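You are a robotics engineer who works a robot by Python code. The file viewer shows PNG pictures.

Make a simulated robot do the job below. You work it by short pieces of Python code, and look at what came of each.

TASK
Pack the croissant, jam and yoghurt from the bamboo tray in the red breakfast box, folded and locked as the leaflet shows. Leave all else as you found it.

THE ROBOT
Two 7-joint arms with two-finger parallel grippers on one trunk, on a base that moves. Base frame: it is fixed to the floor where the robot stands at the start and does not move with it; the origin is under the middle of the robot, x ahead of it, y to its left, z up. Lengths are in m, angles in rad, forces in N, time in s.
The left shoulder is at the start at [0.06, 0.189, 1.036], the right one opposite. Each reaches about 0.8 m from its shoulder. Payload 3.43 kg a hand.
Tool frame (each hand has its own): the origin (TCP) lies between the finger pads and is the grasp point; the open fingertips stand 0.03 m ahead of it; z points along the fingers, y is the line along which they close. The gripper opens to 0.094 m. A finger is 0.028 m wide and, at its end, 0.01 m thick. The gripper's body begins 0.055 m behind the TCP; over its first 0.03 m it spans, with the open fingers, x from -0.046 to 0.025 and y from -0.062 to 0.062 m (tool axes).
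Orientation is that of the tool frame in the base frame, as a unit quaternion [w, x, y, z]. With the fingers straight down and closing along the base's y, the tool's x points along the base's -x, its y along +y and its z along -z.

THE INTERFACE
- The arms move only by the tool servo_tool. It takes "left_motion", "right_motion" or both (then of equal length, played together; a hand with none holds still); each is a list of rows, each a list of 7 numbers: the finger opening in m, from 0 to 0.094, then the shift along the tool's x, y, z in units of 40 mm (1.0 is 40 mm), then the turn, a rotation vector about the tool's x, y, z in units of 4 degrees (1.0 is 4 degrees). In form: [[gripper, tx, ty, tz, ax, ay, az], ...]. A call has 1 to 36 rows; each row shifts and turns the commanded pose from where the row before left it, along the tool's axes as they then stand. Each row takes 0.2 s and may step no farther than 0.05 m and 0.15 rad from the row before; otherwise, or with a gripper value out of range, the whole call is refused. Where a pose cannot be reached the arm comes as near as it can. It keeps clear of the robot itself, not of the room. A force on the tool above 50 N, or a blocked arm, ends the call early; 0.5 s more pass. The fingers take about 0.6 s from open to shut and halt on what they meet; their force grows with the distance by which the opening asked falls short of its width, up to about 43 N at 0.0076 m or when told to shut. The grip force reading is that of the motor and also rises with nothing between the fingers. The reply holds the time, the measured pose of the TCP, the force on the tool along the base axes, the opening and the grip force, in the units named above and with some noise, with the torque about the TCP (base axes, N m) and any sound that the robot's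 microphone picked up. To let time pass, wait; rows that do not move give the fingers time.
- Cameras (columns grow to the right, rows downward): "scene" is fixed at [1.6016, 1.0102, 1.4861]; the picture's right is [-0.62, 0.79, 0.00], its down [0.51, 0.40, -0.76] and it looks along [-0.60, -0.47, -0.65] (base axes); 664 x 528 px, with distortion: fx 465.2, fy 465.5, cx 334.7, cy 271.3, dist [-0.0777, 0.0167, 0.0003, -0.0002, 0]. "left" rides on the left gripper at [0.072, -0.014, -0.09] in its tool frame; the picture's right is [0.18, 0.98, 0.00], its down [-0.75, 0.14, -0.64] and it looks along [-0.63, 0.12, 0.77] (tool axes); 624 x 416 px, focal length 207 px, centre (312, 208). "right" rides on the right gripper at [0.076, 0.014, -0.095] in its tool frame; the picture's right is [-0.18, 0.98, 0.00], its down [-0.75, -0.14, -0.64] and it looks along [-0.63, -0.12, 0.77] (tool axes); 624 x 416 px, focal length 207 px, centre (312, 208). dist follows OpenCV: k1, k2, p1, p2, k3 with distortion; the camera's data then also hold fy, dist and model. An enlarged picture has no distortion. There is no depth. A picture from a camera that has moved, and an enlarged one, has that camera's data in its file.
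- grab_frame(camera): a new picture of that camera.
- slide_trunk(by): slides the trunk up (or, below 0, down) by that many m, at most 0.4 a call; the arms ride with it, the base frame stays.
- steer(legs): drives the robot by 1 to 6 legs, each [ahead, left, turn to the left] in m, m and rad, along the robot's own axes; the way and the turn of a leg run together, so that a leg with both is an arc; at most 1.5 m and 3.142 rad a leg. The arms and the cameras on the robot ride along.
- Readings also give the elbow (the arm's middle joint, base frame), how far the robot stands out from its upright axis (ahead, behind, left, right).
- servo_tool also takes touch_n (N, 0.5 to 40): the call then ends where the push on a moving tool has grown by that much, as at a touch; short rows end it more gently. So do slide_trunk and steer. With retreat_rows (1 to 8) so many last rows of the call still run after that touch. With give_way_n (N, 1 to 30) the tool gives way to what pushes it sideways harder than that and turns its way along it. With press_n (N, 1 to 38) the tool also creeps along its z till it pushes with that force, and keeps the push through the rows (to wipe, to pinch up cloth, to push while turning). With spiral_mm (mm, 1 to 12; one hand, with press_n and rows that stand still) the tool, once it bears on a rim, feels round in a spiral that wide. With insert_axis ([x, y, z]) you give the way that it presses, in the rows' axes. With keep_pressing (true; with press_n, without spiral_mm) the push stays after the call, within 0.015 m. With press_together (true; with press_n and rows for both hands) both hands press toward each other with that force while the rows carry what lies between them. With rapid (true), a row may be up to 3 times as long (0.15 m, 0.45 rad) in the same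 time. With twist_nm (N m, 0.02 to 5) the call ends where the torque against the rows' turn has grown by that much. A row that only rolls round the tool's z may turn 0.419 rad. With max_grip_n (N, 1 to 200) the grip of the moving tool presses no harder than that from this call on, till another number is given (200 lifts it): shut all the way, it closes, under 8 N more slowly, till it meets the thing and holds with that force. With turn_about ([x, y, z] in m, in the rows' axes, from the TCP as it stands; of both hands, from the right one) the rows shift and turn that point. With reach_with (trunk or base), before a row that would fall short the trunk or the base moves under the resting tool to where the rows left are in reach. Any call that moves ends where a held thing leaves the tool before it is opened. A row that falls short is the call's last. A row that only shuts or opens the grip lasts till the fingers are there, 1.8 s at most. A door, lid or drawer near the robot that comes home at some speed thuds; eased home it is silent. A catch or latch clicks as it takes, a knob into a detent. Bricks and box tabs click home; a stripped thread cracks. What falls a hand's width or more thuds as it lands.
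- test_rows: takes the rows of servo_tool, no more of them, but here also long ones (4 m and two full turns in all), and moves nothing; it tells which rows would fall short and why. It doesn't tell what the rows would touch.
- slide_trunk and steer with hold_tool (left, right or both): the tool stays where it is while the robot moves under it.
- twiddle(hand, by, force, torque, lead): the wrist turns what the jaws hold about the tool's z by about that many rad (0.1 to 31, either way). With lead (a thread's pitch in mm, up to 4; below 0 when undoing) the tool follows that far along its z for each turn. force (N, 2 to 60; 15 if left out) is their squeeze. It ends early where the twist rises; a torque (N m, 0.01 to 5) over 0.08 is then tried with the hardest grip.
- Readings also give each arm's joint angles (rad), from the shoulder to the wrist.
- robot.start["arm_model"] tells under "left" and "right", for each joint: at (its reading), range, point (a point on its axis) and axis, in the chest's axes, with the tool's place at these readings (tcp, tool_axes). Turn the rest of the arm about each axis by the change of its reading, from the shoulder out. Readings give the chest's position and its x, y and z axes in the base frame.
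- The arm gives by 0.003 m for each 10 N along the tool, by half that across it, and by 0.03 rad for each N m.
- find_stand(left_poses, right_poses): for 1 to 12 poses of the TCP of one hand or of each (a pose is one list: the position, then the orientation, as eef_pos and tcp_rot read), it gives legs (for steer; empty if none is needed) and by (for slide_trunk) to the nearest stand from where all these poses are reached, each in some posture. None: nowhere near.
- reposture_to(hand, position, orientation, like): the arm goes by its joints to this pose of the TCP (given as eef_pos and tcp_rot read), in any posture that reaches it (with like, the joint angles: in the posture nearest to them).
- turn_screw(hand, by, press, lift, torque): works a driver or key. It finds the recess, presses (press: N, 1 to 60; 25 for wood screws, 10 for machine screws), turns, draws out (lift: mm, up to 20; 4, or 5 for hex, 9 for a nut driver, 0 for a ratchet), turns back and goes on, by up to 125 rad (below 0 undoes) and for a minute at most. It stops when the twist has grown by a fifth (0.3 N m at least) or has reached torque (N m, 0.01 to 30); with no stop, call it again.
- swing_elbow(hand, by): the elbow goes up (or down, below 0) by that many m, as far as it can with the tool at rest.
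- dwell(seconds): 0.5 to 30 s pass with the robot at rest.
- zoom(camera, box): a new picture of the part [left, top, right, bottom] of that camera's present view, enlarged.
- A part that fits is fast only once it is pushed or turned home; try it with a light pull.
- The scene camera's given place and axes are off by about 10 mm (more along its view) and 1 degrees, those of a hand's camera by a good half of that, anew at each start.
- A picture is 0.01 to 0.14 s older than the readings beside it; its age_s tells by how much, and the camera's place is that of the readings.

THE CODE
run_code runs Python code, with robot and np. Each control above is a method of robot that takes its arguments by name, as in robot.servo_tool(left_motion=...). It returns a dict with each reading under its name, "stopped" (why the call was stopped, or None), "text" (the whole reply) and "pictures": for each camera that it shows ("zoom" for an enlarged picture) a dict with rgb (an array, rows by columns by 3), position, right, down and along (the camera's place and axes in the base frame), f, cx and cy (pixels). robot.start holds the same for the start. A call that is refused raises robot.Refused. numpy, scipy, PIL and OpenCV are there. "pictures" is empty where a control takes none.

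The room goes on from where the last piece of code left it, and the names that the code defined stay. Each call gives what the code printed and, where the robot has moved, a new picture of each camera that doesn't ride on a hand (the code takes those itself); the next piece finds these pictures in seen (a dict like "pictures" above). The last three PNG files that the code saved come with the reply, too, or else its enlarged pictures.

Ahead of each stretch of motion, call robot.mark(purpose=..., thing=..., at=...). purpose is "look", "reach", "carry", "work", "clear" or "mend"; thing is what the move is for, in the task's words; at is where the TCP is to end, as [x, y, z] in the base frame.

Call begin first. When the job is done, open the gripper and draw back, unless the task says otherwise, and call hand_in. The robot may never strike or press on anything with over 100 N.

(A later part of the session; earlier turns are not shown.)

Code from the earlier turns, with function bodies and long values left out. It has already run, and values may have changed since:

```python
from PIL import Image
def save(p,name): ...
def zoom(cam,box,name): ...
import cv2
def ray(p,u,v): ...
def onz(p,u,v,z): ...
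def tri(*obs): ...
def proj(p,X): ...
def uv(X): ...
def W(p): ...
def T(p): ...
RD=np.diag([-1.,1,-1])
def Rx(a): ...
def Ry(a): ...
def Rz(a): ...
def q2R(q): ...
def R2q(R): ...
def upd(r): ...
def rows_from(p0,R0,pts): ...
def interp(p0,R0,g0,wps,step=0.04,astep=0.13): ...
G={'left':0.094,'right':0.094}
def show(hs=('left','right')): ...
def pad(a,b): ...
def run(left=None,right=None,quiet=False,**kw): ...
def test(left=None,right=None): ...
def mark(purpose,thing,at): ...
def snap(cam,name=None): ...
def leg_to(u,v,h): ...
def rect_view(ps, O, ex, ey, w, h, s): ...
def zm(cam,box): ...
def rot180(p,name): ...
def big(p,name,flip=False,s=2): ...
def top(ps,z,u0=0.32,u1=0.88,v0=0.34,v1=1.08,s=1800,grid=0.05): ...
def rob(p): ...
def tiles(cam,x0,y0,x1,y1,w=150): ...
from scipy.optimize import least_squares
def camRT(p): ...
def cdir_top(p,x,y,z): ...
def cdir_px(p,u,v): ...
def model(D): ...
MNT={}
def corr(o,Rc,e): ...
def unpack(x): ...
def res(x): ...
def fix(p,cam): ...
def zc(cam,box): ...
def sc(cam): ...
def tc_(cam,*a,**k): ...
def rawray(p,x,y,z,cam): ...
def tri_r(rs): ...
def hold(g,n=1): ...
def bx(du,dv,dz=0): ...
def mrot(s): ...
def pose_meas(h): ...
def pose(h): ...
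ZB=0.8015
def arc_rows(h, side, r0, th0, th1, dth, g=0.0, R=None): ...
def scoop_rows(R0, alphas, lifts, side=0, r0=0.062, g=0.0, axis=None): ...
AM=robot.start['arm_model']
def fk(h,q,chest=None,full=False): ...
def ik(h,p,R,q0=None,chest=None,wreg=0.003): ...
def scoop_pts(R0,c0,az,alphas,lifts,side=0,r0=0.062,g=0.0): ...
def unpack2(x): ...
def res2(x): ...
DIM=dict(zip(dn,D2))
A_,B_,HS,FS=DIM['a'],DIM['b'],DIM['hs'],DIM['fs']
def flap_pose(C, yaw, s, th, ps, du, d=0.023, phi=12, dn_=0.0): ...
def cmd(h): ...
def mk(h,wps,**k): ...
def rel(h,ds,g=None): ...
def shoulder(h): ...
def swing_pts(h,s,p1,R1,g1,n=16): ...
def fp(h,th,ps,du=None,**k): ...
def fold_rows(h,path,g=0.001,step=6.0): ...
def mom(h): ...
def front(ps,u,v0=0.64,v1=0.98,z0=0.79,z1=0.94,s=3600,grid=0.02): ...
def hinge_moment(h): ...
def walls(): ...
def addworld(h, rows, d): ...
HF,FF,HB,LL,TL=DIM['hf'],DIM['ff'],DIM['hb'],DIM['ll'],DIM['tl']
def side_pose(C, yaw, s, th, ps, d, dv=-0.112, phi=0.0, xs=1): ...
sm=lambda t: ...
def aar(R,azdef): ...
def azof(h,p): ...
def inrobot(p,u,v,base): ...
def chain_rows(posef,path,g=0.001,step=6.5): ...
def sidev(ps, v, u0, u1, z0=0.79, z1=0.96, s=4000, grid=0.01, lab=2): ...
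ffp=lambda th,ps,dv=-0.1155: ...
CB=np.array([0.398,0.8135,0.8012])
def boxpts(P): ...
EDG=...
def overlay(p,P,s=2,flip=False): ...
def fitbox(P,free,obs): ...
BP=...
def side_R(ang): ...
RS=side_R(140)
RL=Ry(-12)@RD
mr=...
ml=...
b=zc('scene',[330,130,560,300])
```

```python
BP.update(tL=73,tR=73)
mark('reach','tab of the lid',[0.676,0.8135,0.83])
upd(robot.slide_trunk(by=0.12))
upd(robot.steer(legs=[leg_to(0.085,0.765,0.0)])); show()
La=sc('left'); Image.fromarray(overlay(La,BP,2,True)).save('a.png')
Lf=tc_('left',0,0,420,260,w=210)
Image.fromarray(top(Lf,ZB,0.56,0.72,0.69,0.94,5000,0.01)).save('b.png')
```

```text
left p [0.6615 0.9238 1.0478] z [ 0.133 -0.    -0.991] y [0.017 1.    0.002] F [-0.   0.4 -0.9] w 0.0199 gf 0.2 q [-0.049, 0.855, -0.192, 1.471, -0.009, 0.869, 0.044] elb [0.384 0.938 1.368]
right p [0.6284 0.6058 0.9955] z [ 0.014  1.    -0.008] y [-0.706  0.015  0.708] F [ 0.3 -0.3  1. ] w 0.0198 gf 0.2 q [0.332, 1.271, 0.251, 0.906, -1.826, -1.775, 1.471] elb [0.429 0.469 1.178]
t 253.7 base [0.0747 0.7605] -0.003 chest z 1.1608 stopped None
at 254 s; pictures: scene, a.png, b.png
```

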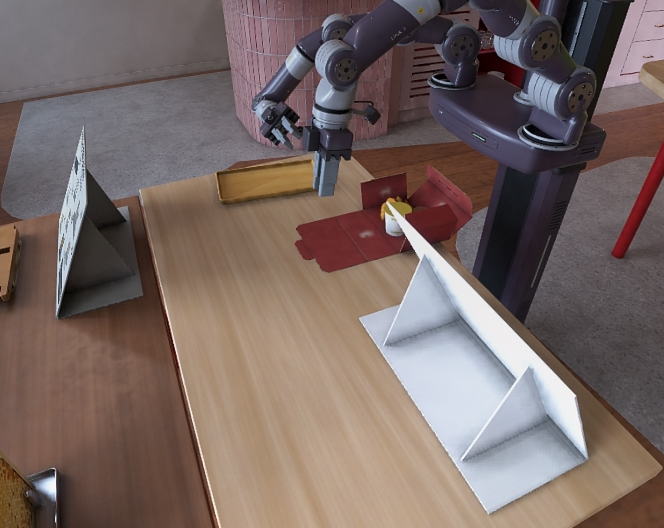

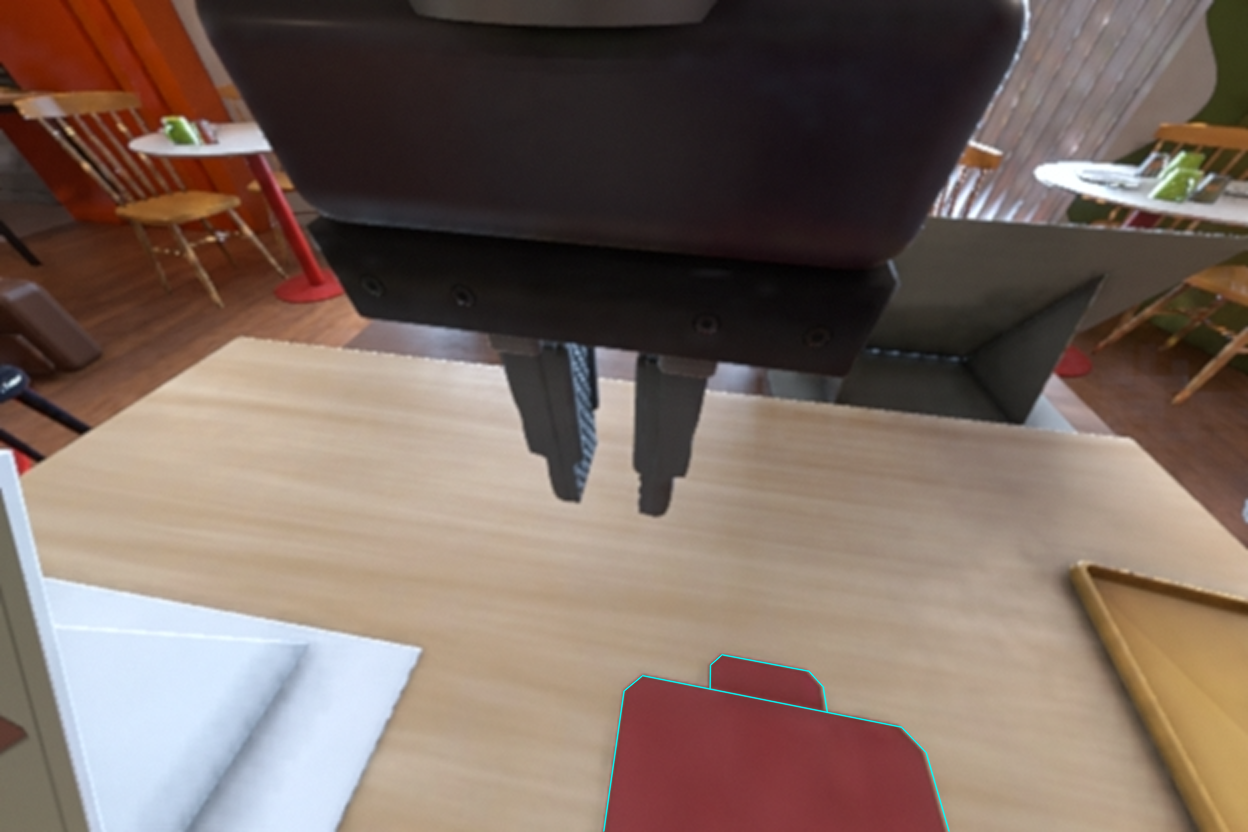

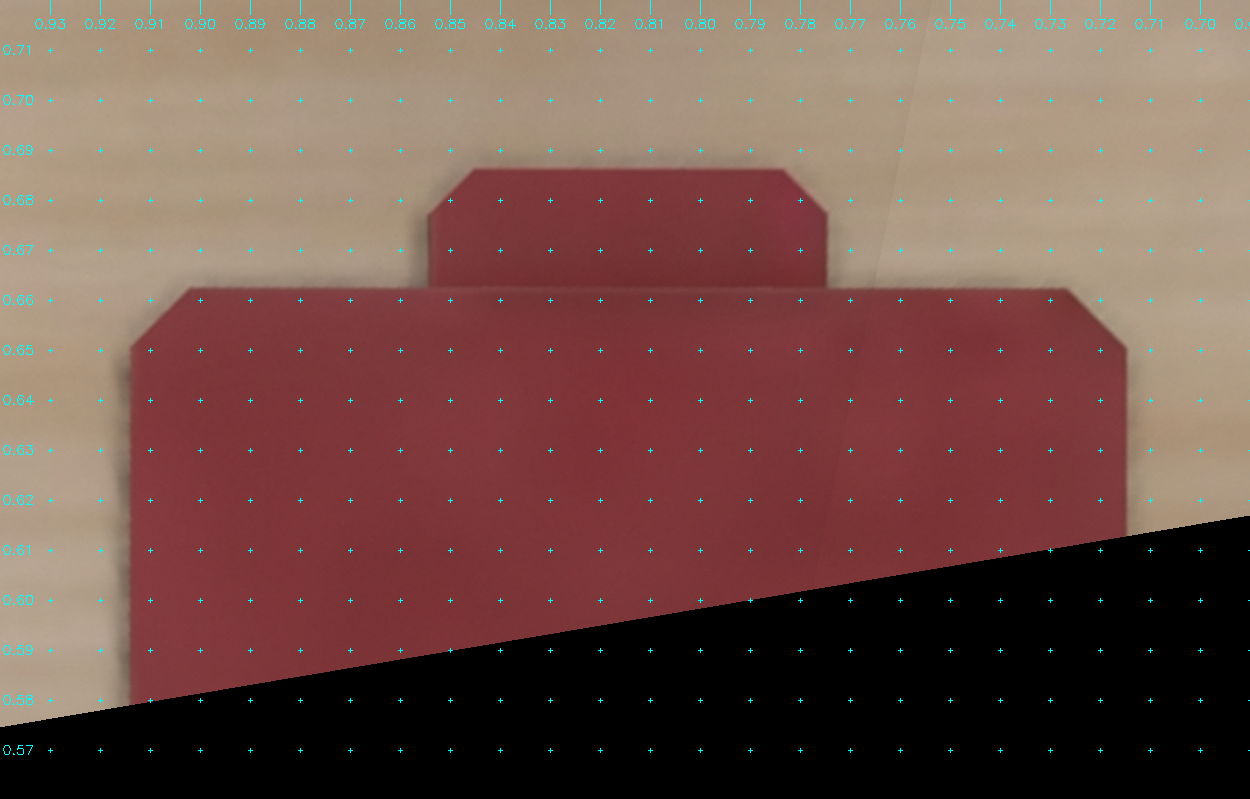

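```python
BP.update(cu=0.402,cv=0.8142,yaw=0.0)
HBK=np.array([0.402+A_,0.8145,0.8015])
PT=np.array([0.679,0.8145,0.830])
def tab_pose(th,p=None):
    p=PT if p is None else p
    Rr=Ry(-th); return HBK+Rr@(p-HBK),Rr@RD
ml=mk('left',[([0.675,0.83,0.89],Ry(-2)@RD,0.09),(PT+[0,0,0.008],RD,0.092,0.018)])
test(left=ml)
test(left=mk('left',[(PT,RD,0.092)])+rows_from(PT,RD,[(*tab_pose(t),0.08) for t in np.arange(5,51,5)]))
q=None
for t in(0,10,20,30,40,50):
    q,e=ik('left',*tab_pose(t),q); print(t,q.round(2),round(e,4))
lp=lambda th,ps,dv=-0.117,d=0.084: side_pose(np.array([BP['cu'],BP['cv'],0.8015]),BP['yaw'],1,th,ps,d,dv=dv)
for t in(35,40,45):
    p,R=lp(t,0); print(t,p.round(3),ik('right',p,R)[1].round(4),(p+R@MNT['right'][0]).round(3))
```

```text
every row is in reach
every row is in reach
0 [-0.24  1.5  -0.17  0.92  0.    0.9   0.25] 0.0001
10 [-0.26  1.22 -0.08  1.28 -0.09  0.55  0.34] 0.0001
20 [-0.29  0.99  0.03  1.53 -0.39  0.26  0.65] 0.0002
30 [-0.33  0.44  0.89  1.19 -0.94  0.2   1.22] 0.0004
40 [-0.37 -0.02  1.55  0.87 -1.27  0.25  1.56] 0.0002
50 [-0.44 -0.24  1.65  1.09 -2.04  0.38  2.37] 0.0004
35 [0.606 0.697 0.896] 0.0 [0.536 0.602 0.864]
40 [0.597 0.697 0.907] 0.0 [0.53  0.602 0.869]
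45 [0.587 0.697 0.918] 0.0 [0.524 0.602 0.874]
at 254 s; pictures: scene
```

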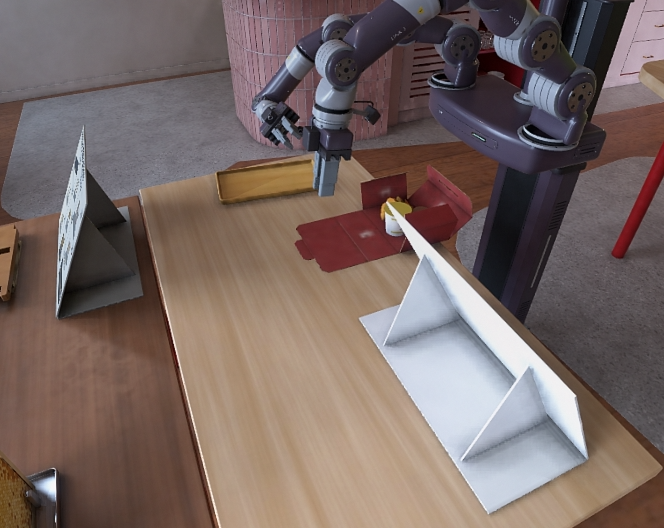

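```python
r=run(left=ml,max_grip_n=7)
Lf=[zc('left',[190,90,440,256])]
Image.fromarray(top(Lf,ZB,0.64,0.71,0.745,0.885,8000,0.01)).save('b.png')
```

```text
left p [0.6769 0.8154 0.8394] z [ 0.006  0.001 -1.   ] y [-0.001  1.     0.001] F [-0.7 -0.2 -0.1] w 0.0903 gf 0.1 q [-0.243, 1.438, -0.133, 0.946, -0.003, 0.88, 0.253] elb [0.446 0.872 1.189]
t 256.5 base [0.0746 0.7606] -0.003 chest z 1.1603 stopped None
  >> left joints allow a turn about the tool's z of: [3.142, -2.618]
at 257 s; pictures: scene, b.png
```

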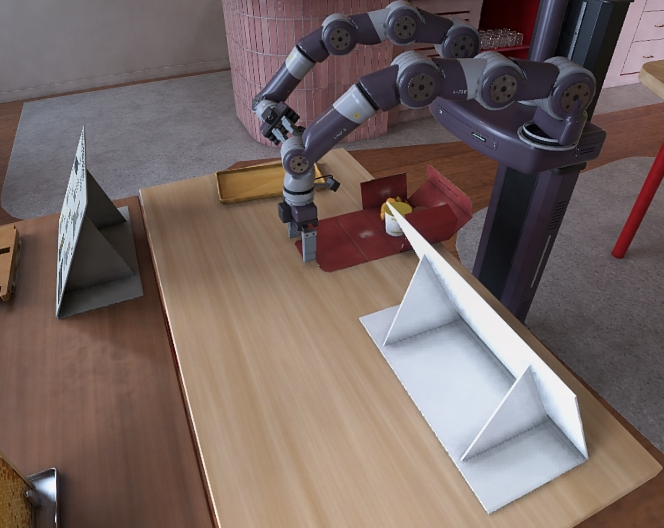

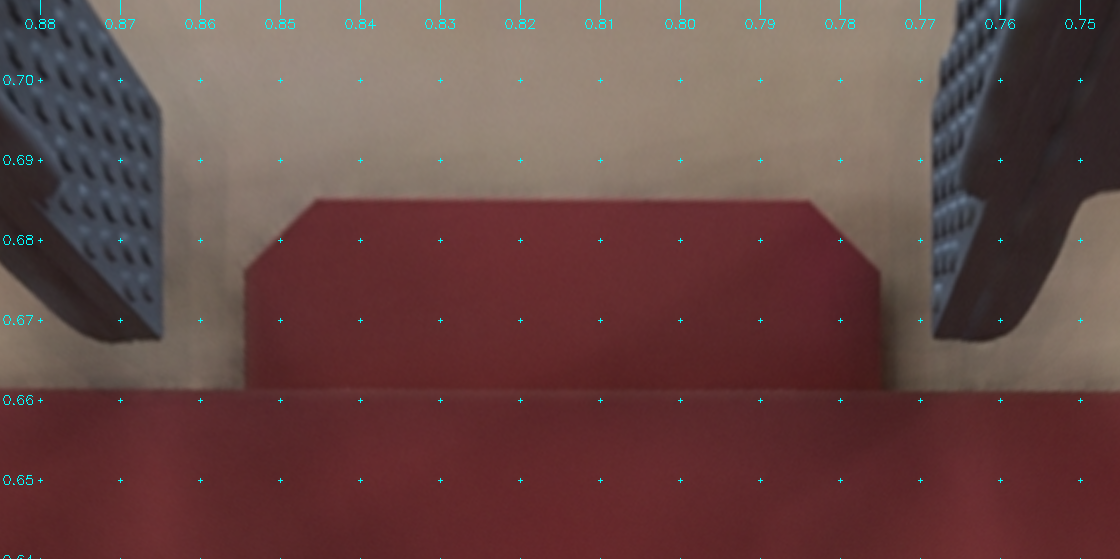

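```python
r=run(left=rel('left',[(0,-0.0005,-0.003),(0,-0.001,-0.006)]+[(0,-0.001,-0.006-0.001*i) for i in range(1,9)],g=0.090),touch_n=2)
r=run(left=hold(0.0,1)+hold(0.0,4),max_grip_n=8)
a=zc('left',[190,110,440,230]); big(a,'a.png',True)
```

```text
left p [0.6774 0.8141 0.8306] z [ 0.006 -0.002 -1.   ] y [-0.002  1.    -0.002] F [-1.1  1.  -0.2] w 0.0903 gf 0.1 q [-0.244, 1.473, -0.134, 0.909, -0.002, 0.887, 0.255] elb [0.448 0.873 1.178]
t 258.4 base [0.0746 0.7606] -0.003 chest z 1.1603 stopped stopped in row 7 (left hand): the force on the tool changed by as much as was asked; the commanded pose now lies on the row's line, as far along as the tool got
  >> left joints allow a turn about the tool's z of: [3.142, -2.618]
  >> stopped in row 7 (left hand): the force on the tool changed by as much as was asked; the commanded pose now lies on the row's line, as far along as the tool got
left p [0.6782 0.8144 0.8312] z [ 0.001  0.002 -1.   ] y [-0.002  1.     0.002] F [ 1.4 -0.3  0.8] w 0.0793 gf 6.2 q [-0.244, 1.475, -0.136, 0.904, -0.003, 0.894, 0.255] elb [0.448 0.873 1.178]
t 260.8 base [0.0746 0.7606] -0.003 chest z 1.1603 stopped None
  >> left joints allow a turn about the tool's z of: [3.142, -2.618]
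at 261 s; pictures: scene, a.png
```

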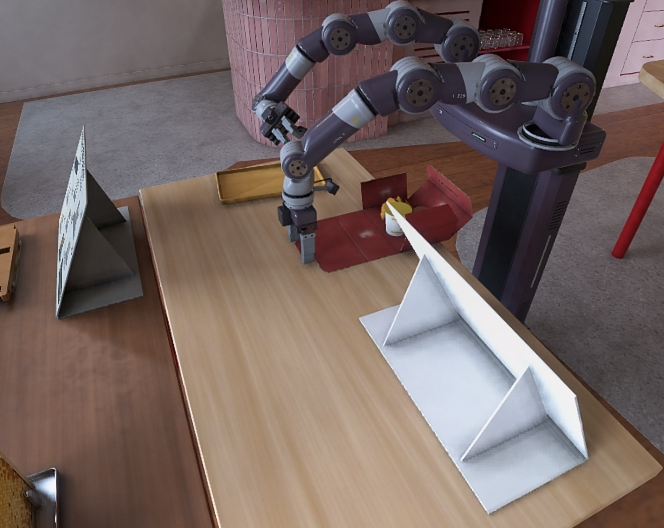

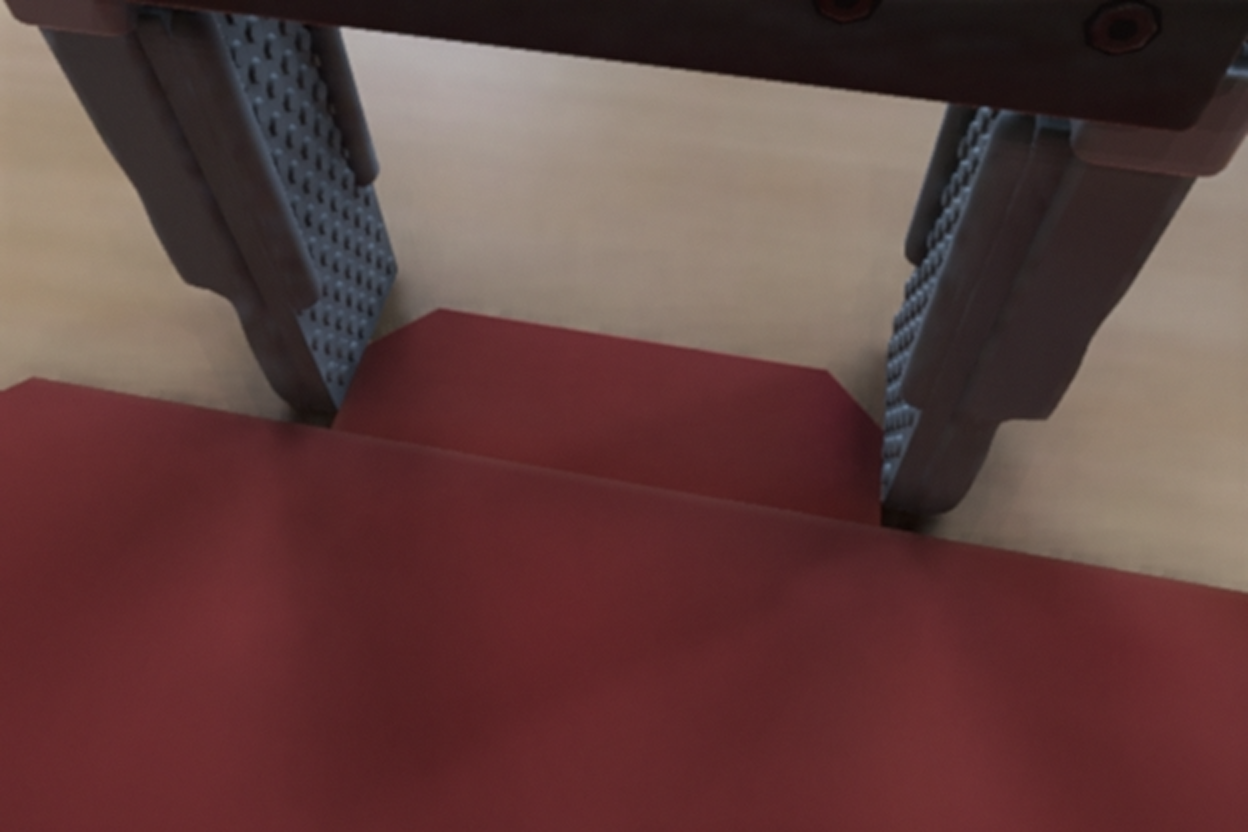

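```python
PT=np.array([0.678,0.8144,0.8305]); HBK=np.array([0.4713,0.8144,0.8015]); CRK=HBK+[HB,0,0]
def tab_pose(th,ps):
    p=CRK+Ry(-ps)@(PT-CRK); p=HBK+Ry(-th)@(p-HBK); return p,Ry(-th-ps)@RD
lp=lambda th,ps,dv=-0.117,d=0.086: side_pose(np.array([BP['cu'],BP['cv'],0.8015]),BP['yaw'],1,th,ps,d,dv=dv,phi=10)
rowsA=chain_rows(tab_pose,[(0,0),(1,0.3),(3,1),(12,4)],g=0.0,step=5)
rowsB=chain_rows(tab_pose,[(12,4),(42,8)],g=0.0,step=5)
mrB=mk('right',[(*lp(42,8,dv=-0.15),0.04,0.02)])
test(rowsA+rowsB,hold(0.02,len(rowsA))+mrB); print(len(rowsB),len(mrB))
mark('work','back wall and lid of the box',tab_pose(42,8)[0])
r=run(left=rowsA)
a=zc('left',[190,110,440,230]); big(a,'a.png',True)
```

```text
every row is in reach
7 6
left p [0.6606 0.8144 0.8811] z [ 0.28   0.002 -0.96 ] y [-0.004  1.     0.   ] F [ 0.2 -0.4  0.1] w 0.0687 gf 0.1 q [-0.281, 1.072, 0.023, 1.422, -0.232, 0.36, 0.497] elb [0.422 0.869 1.282]
t 262.7 base [0.0746 0.7606] -0.003 chest z 1.1603 stopped stopped in row 5 (left hand): the held thing left the tool; the commanded pose is now the measured one
  >> left joints allow a turn about the tool's z of: [3.491, -2.443]
  >> stopped in row 5 (left hand): the held thing left the tool; the commanded pose is now the measured one
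at 263 s; pictures: scene, a.png
```

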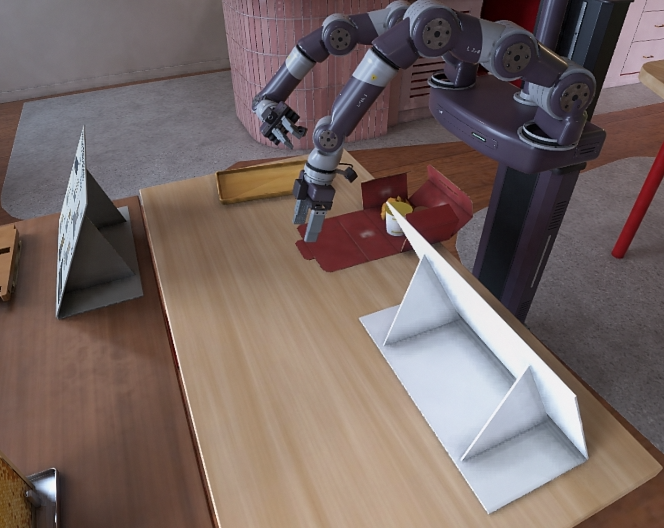

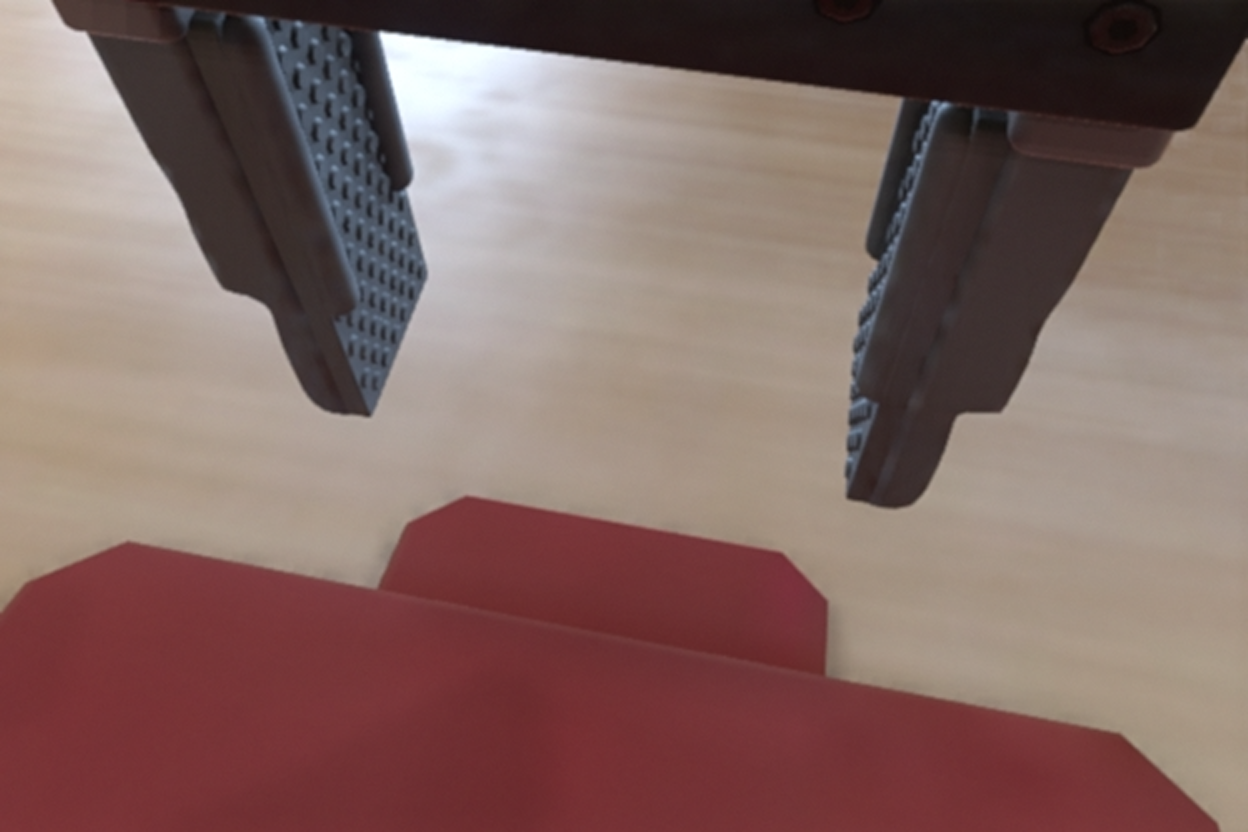

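```python
def scoopR(tilt,yaw,roll=0):
    # right hand pointing along +v, yawed toward +u, tilted down; x toward the robot; roll = lid angle
    z=Rz(-yaw)@np.array([0,np.cos(np.radians(tilt)),-np.sin(np.radians(tilt))]); x=Rz(-yaw)@np.array([-1.,0,0]); y=np.cross(z,x)
    return Ry(-roll)@np.stack([x,y,z],1)
lp=lambda th,ps,dv=-0.117,d=0.086,phi=0: side_pose(np.array([BP['cu'],BP['cv'],0.8015]),BP['yaw'],1,th,ps,d,dv=dv,phi=phi)
cands={'Lpress':('left',np.array([0.305,0.83,0.828]),Ry(-8)@RD),'Ltab':('left',np.array([0.50,0.82,1.0]),Ry(-20)@RD),
 'Lclose0':('left',np.array([0.255,0.835,0.873]),RD),'Lclose1':('left',np.array([0.335,0.835,0.905]),Rz(15)@RD),
 'Rscoop':('right',np.array([0.62,0.70,0.85]),scoopR(30,25)),'Rmid':('right',np.array([0.595,0.70,0.90]),scoopR(15,15,40)),'Rlevel':('right',*lp(40,40)),'Rtab':('right',*lp(50,55)),'Rclosed':('right',*lp(90,83))}
for ur,cz in((-0.05,1.16),(-0.05,1.10),(-0.02,1.16)):
    print(ur,cz); qq={'left':None,'right':None}
    for k,(h,p,R) in cands.items():
        q,e=ik(h,p,R,qq[h],chest=[ur,0.76,cz]); qq[h]=q; print('  ',k,q.round(2),round(e,4))
```

```text
-0.05 1.16
   Lpress [-0.42  0.87  0.24  2.11  0.26 -0.21  0.16] 0.0002
   Ltab [-0.29  0.74 -0.03  1.72 -0.26  0.39  0.52] 0.0001
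   Lclose0 [-0.43  0.61  0.37  2.18 -0.11 -0.02  0.54] 0.0003
   Lclose1 [-0.33  0.64  0.24  1.99  0.    0.27  0.59] 0.0
   Rscoop [ 0.06  1.6   0.03  0.69 -1.75 -0.96  2.55] 0.0002
   Rmid [ 0.12  1.63  0.2   0.54 -1.42 -1.37  1.66] 0.0001
   Rlevel [ 0.14  1.73  0.12  0.3  -1.65 -1.69  1.16] 0.0
   Rtab [ 0.16  1.28  0.61  0.52 -1.69 -1.68  0.46] 0.0001
   Rclosed [ 0.2   1.    1.25  0.44 -1.76 -1.66 -1.  ] 0.0001
-0.05 1.1
   Lpress [-0.41  0.26  0.89  1.77 -0.51  0.11  0.92] 0.0004
   Ltab [-0.3   0.38  0.48  1.35 -0.17  0.61  0.42] 0.0001
   Lclose0 [-0.43  0.1   0.81  1.95  0.    0.28  0.43] 0.0001
   Lclose1 [-0.33  0.23  0.67  1.73  0.    0.52  0.59] 0.0
   Rscoop [ 0.06  1.37  0.1   0.86 -1.75 -0.96  2.54] 0.0001
   Rmid [ 0.12  1.37  0.27  0.78 -1.41 -1.38  1.61] 0.0001
   Rlevel [ 0.14  1.4   0.25  0.6  -1.66 -1.68  1.06] 0.0
   Rtab [ 0.16  1.09  0.54  0.81 -1.69 -1.67  0.43] 0.0001
   Rclosed [ 0.2   0.79  1.09  0.89 -1.76 -1.64 -1.08] 0.0001
-0.02 1.16
   Lpress [-0.46  0.81  0.34  2.15  0.21 -0.29  0.26] 0.0001
   Ltab [-0.32  0.63  0.07  1.8  -0.33  0.32  0.62] 0.0002
   Lclose0 [-0.48  0.58  0.42  2.25 -0.02 -0.11  0.5 ] 0.0002
   Lclose1 [-0.36  0.59  0.28  2.08  0.01  0.19  0.62] 0.0
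   Rscoop [ 0.06  1.42  0.16  0.9  -1.64 -0.94  2.35] 0.0001
   Rmid [ 0.13  1.46  0.3   0.78 -1.39 -1.41  1.48] 0.0001
   Rlevel [ 0.15  1.45  0.32  0.63 -1.68 -1.67  0.91] 0.0
   Rtab [ 0.17  1.18  0.59  0.81 -1.71 -1.66  0.29] 0.0001
   Rclosed [ 0.22  0.96  1.11  0.81 -1.79 -1.63 -1.19] 0.0001
at 263 s; pictures: none, as the robot has not moved
```

```python
print(G, BP, DIM)
p=zc('scene',[330,130,560,300]); save(p,'a.png') if False else None
```

```text
{'left': 0.0, 'right': 0.02} {'cu': 0.402, 'cv': 0.8142, 'yaw': 0.0, 'tL': 73, 'pL': 72.03468874043035, 'tR': 73, 'pR': 72.79056567130891, 'tF': 38.46515510064136, 'pF': 66.33176000005899, 'tB': 0, 'pB': 0, 'xB': 0} {'a': np.float64(0.06934933789830114), 'b': np.float64(0.10017765447842655), 'hs': np.float64(0.07525540067987077), 'fs': np.float64(0.04469179012995892), 'ts': np.float64(0.05823094319743914), 'hf': np.float64(0.07808178911828713), 'ff': np.float64(0.055570636901836945), 'c': np.float64(0.011704034304455262), 'hb': np.float64(0.08012839975647634), 'll': np.float64(0.11060314582340222), 'tw': np.float64(0.040098760527064736), 'tl': np.float64(0.02398526982754144), 'tc': np.float64(0.008606668144649944)}
at 265 s; pictures: 594_zoom.png
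```

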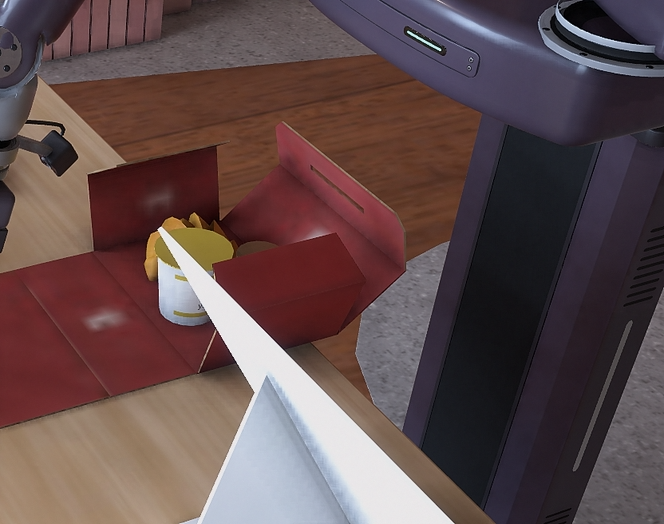

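```python
print(RD)
show()
```

```text
[[-1.  0.  0.]
 [ 0.  1.  0.]
 [ 0.  0. -1.]]
left p [0.6615 0.8153 0.882 ] z [ 0.279  0.006 -0.96 ] y [-0.002  1.     0.005] F [ 0.2 -0.4  0.1] w 0.0687 gf 0.1 q [-0.281, 1.072, 0.023, 1.422, -0.232, 0.36, 0.497] elb [0.422 0.869 1.282]
right p [0.6256 0.6046 0.9971] z [ 0.015  1.    -0.005] y [-0.707  0.014  0.707] F [-0.8  0.   0.3] w 0.0198 gf 0.0 q [0.333, 1.269, 0.253, 0.908, -1.826, -1.775, 1.47] elb [0.427 0.47  1.181]
t 262.7 base [0.0746 0.7606] -0.003 chest z 1.1603 stopped stopped in row 5 (left hand): the held thing left the tool; the commanded pose is now the measured one
at 267 s; pictures: none, as the robot has not moved
```

```python
p=sc('scene'); save(p,'a.png')
pl=sc('left'); big(pl,'b.png')
pr=sc('right'); big(pr,'c.png')
```

```text
at 267 s; pictures: a.png, b.png, c.png
```

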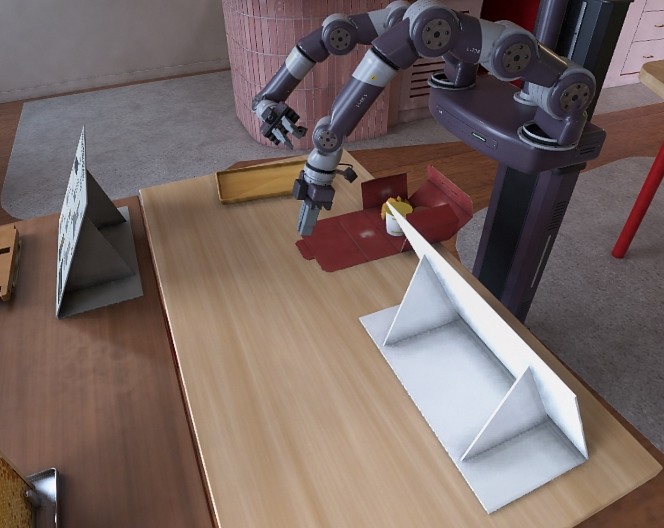

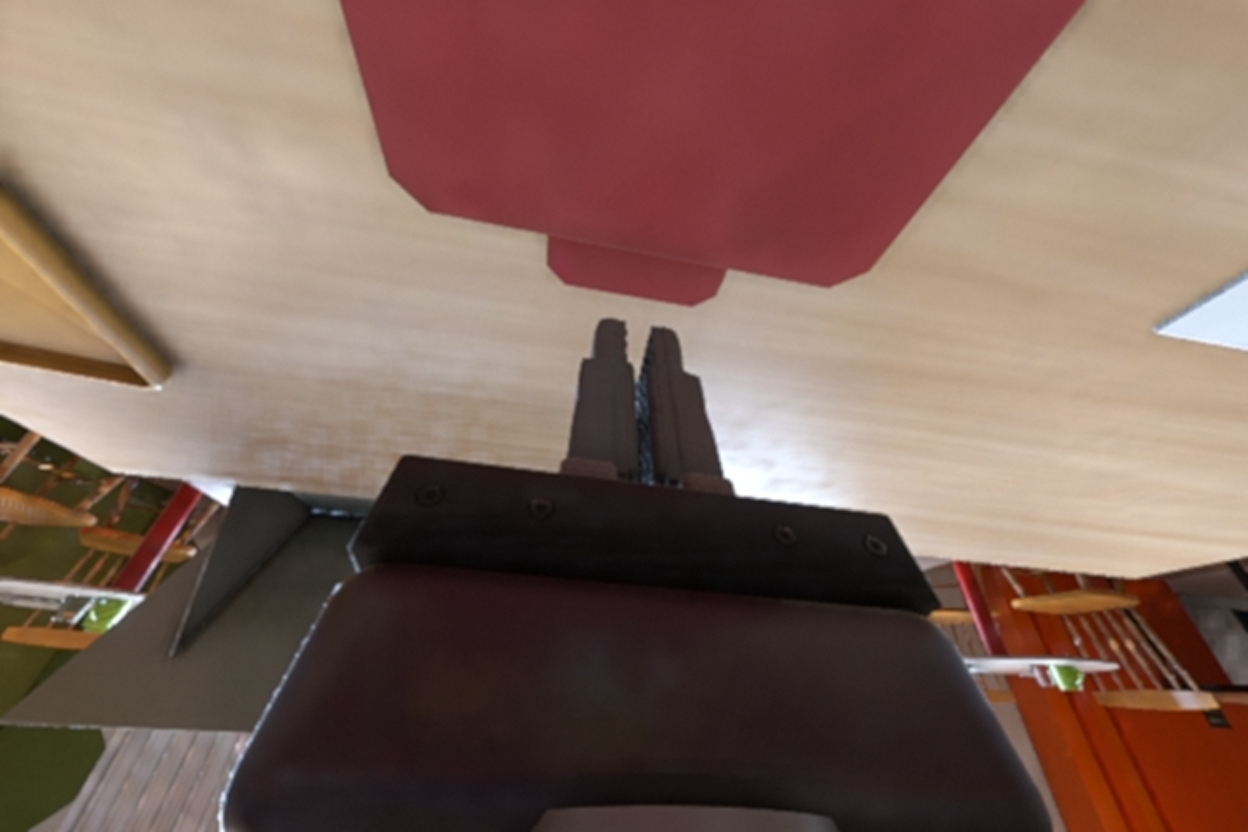

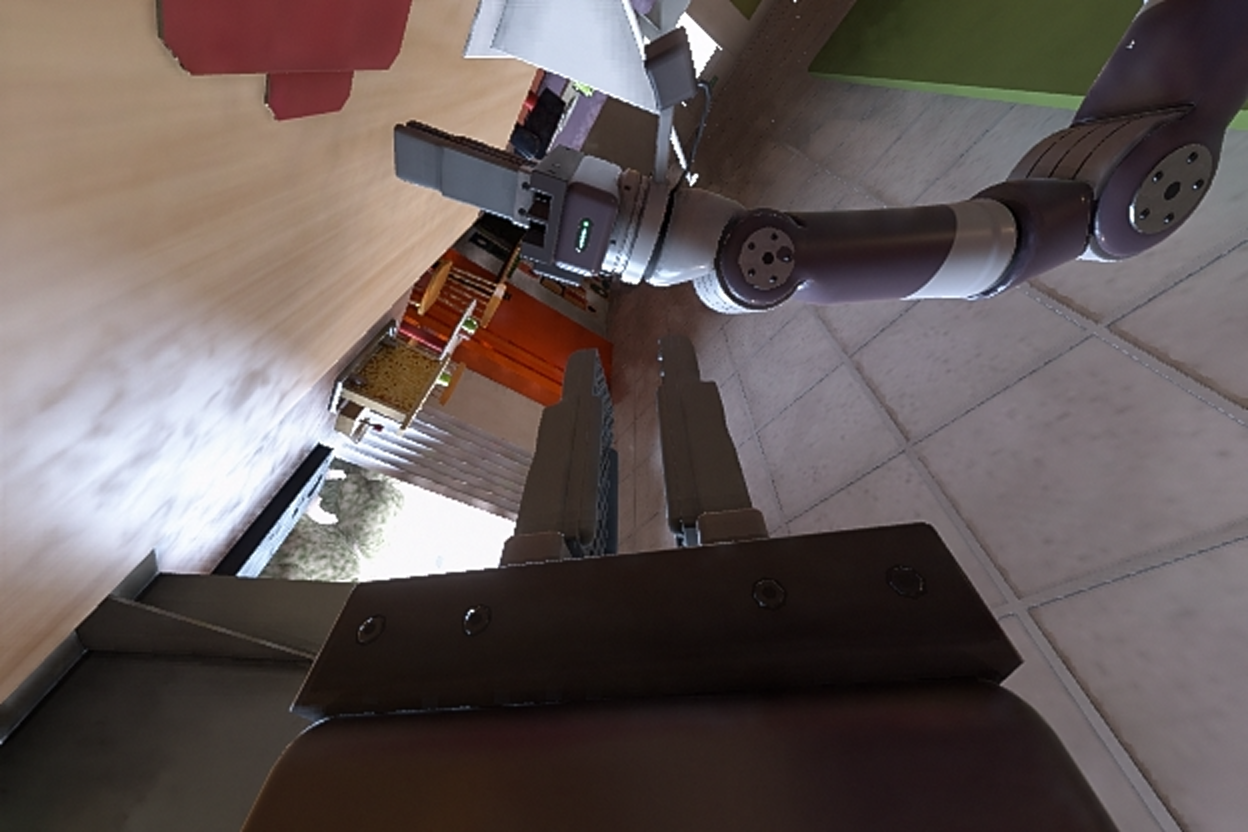

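```python
print(np.array(AM['right']['range']).round(2).tolist()); print(np.array(AM['left']['range']).round(2).tolist())
from scipy.spatial import cKDTree
def boxcloud(x0,x1,y0,y1,z0,z1,s=0.004):
    g=[np.linspace(a,b,max(2,int(round((b-a)/s))+1)) for a,b in((x0,x1),(y0,y1),(z0,z1))]
    P=np.stack(np.meshgrid(*g,indexing='ij'),-1); m=np.zeros(P.shape[:3],bool); m[[0,-1]]=1; m[:,[0,-1]]=1; m[:,:,[0,-1]]=1
    return P[m]
def gcloud(h,g):
    c={}
    for s,n in((1,'f+'),(-1,'f-')):
        a=boxcloud(-.014,.014,g/2,g/2+.010,0.01,0.03,0.002); b=boxcloud(-.014,.014,g/2,g/2+.016,-0.055,0.01)
        c[n]=np.r_[a,b]*np.array([1,s,1])
    w=max(0.05,g/2+0.016)
    c['body']=boxcloud(-.046,.025,-w,w,-0.085,-0.055)
    sy=1 if h=='right' else -1
    c['cam']=boxcloud(0.055,0.103,-0.003,0.033,-0.122,-0.080)*np.array([1,sy,1])
    an=np.linspace(0,2*np.pi,40); c['wrist']=np.array([[0.046*np.cos(a),0.046*np.sin(a),z] for a in an for z in np.arange(-0.26,-0.085,0.006)])
    return c
def quad(a,b,c,d,s=0.003):
    n=max(2,int(np.linalg.norm(b-a)/s)+1); m=max(2,int(np.linalg.norm(d-a)/s)+1)
    i,j=np.meshgrid(np.linspace(0,1,n),np.linspace(0,1,m)); i=i.reshape(-1,1); j=j.reshape(-1,1)
    return a*(1-i)*(1-j)+b*i*(1-j)+c*i*j+d*(1-i)*j
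def panels(P,tip=0):
    M=boxpts(P); q=lambda *k:quad(*[M[x] for x in k]); o={}
    for k in 'LR':
        o['wall'+k]=q('F'+k,'B'+k,'crB'+k,'crF'+k); o['flap'+k]=q('crF'+k,'crB'+k,'tipB'+k,'tipF'+k)
    o['front']=q('FL','FR','ffcR','ffcL'); o['fflap']=np.r_[q('ffcL','ffcR','ff1R','ff1L'),q('ff1L','ff1R','ff2R','ff2L')]
    o['back']=q('BL','BR','lidcR','lidcL'); o['lid']=np.r_[q('lidcL','lidcR','lid1R','lid1L'),q('lid1L','lid1R','lid2R','lid2L')]
    o['tab']=q('tabrL','tabrR','tabtR','tabtL')
    if tip:
        c=np.array([0.361,0,0.8]); o={k:(v-c)@Ry(-tip).T+c for k,v in o.items()}
    o['tray']=boxcloud(0.51,0.81,0.40,0.578,0.80,0.818,0.005)
    return o
def clear(h,p,R,g,P,tip=0,thr=0.02,skip=()):
    o=panels(P,tip); out=[]
    for n,c in gcloud(h,g).items():
        X=c@R.T+p; m=X[:,0]>0.361
        if m.any() and X[m,2].min()-0.8<thr: out.append((n,'table',round(X[m,2].min()-0.8,4)))
        t=cKDTree(X)
        for k,v in o.items():
            if k in skip: continue
            d=t.query(v)[0].min()
            if d<thr: out.append((n,k,round(d,4)))
    return [(a,b,float(c)) for a,b,c in out]
print(Ry(-6)@np.array([1,0,0]))
def scoop_pose(L,R,g):  # L: inner tip edge centre of the lower (-y) finger
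    return np.array(L)-0.03*R[:,2]+g/2*R[:,1],R
for ch in([-0.05,0.76,1.16],[-0.05,0.76,1.10]):
  for yaw in(0,10,25):
    R=scoopR(30,yaw); p,_=scoop_pose([0.62,0.728,0.811],R,0.04)
    q,e=ik('right',p,R,chest=ch); print(ch,yaw,p.round(3),q.round(2),round(e,4),clear('right',p,R,0.04,BP,6,0.03))
```

```text
[[-2.25, 2.25], [-0.31, 2.71], [-0.45, 1.66], [0.03, 2.57], [-2.86, 2.86], [-2.01, 0.96], [-3.0, 3.0]]
[[-2.25, 2.25], [-0.31, 2.71], [-0.45, 1.66], [0.03, 2.57], [-2.86, 2.86], [-2.01, 0.96], [-3.0, 3.0]]
[0.9945 0.     0.1045]
[-0.05, 0.76, 1.16] 0 [0.62  0.712 0.843] [ 0.05  1.91 -0.21  0.34 -2.05 -1.25  2.7 ] 0.0386 [('f+', 'lid', 0.0157), ('f-', 'table', 0.0023), ('f-', 'lid', 0.0068), ('body', 'table', 0.0275)]
[-0.05, 0.76, 1.16] 10 [0.617 0.712 0.843] [ 0.05  1.92 -0.21  0.35 -1.99 -1.18  2.76] 0.0164 [('f+', 'lid', 0.0154), ('f-', 'table', 0.0023), ('f-', 'lid', 0.0054), ('body', 'table', 0.0275)]
[-0.05, 0.76, 1.16] 25 [0.613 0.714 0.843] [ 0.03  1.58  0.06  0.73 -1.71 -0.93  2.5 ] 0.0002 [('f+', 'lid', 0.015), ('f-', 'table', 0.0023), ('f-', 'lid', 0.0024), ('body', 'table', 0.0275), ('cam', 'wallR', 0.0256), ('cam', 'flapR', 0.0256)]
[-0.05, 0.76, 1.1] 0 [0.62  0.712 0.843] [ 0.06  1.82 -0.21  0.35 -2.07 -1.34  2.78] 0.0262 [('f+', 'lid', 0.0157), ('f-', 'table', 0.0023), ('f-', 'lid', 0.0068), ('body', 'table', 0.0275)]
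[-0.05, 0.76, 1.1] 10 [0.617 0.712 0.843] [ 0.06  1.81 -0.19  0.37 -2.02 -1.26  2.83] 0.0035 [('f+', 'lid', 0.0154), ('f-', 'table', 0.0023), ('f-', 'lid', 0.0054), ('body', 'table', 0.0275)]
[-0.05, 0.76, 1.1] 25 [0.613 0.714 0.843] [ 0.03  1.35  0.12  0.9  -1.7  -0.93  2.49] 0.0001 [('f+', 'lid', 0.015), ('f-', 'table', 0.0023), ('f-', 'lid', 0.0024), ('body', 'table', 0.0275), ('cam', 'wallR', 0.0256), ('cam', 'flapR', 0.0256)]
at 267 s; pictures: none, as the robot has not moved
```

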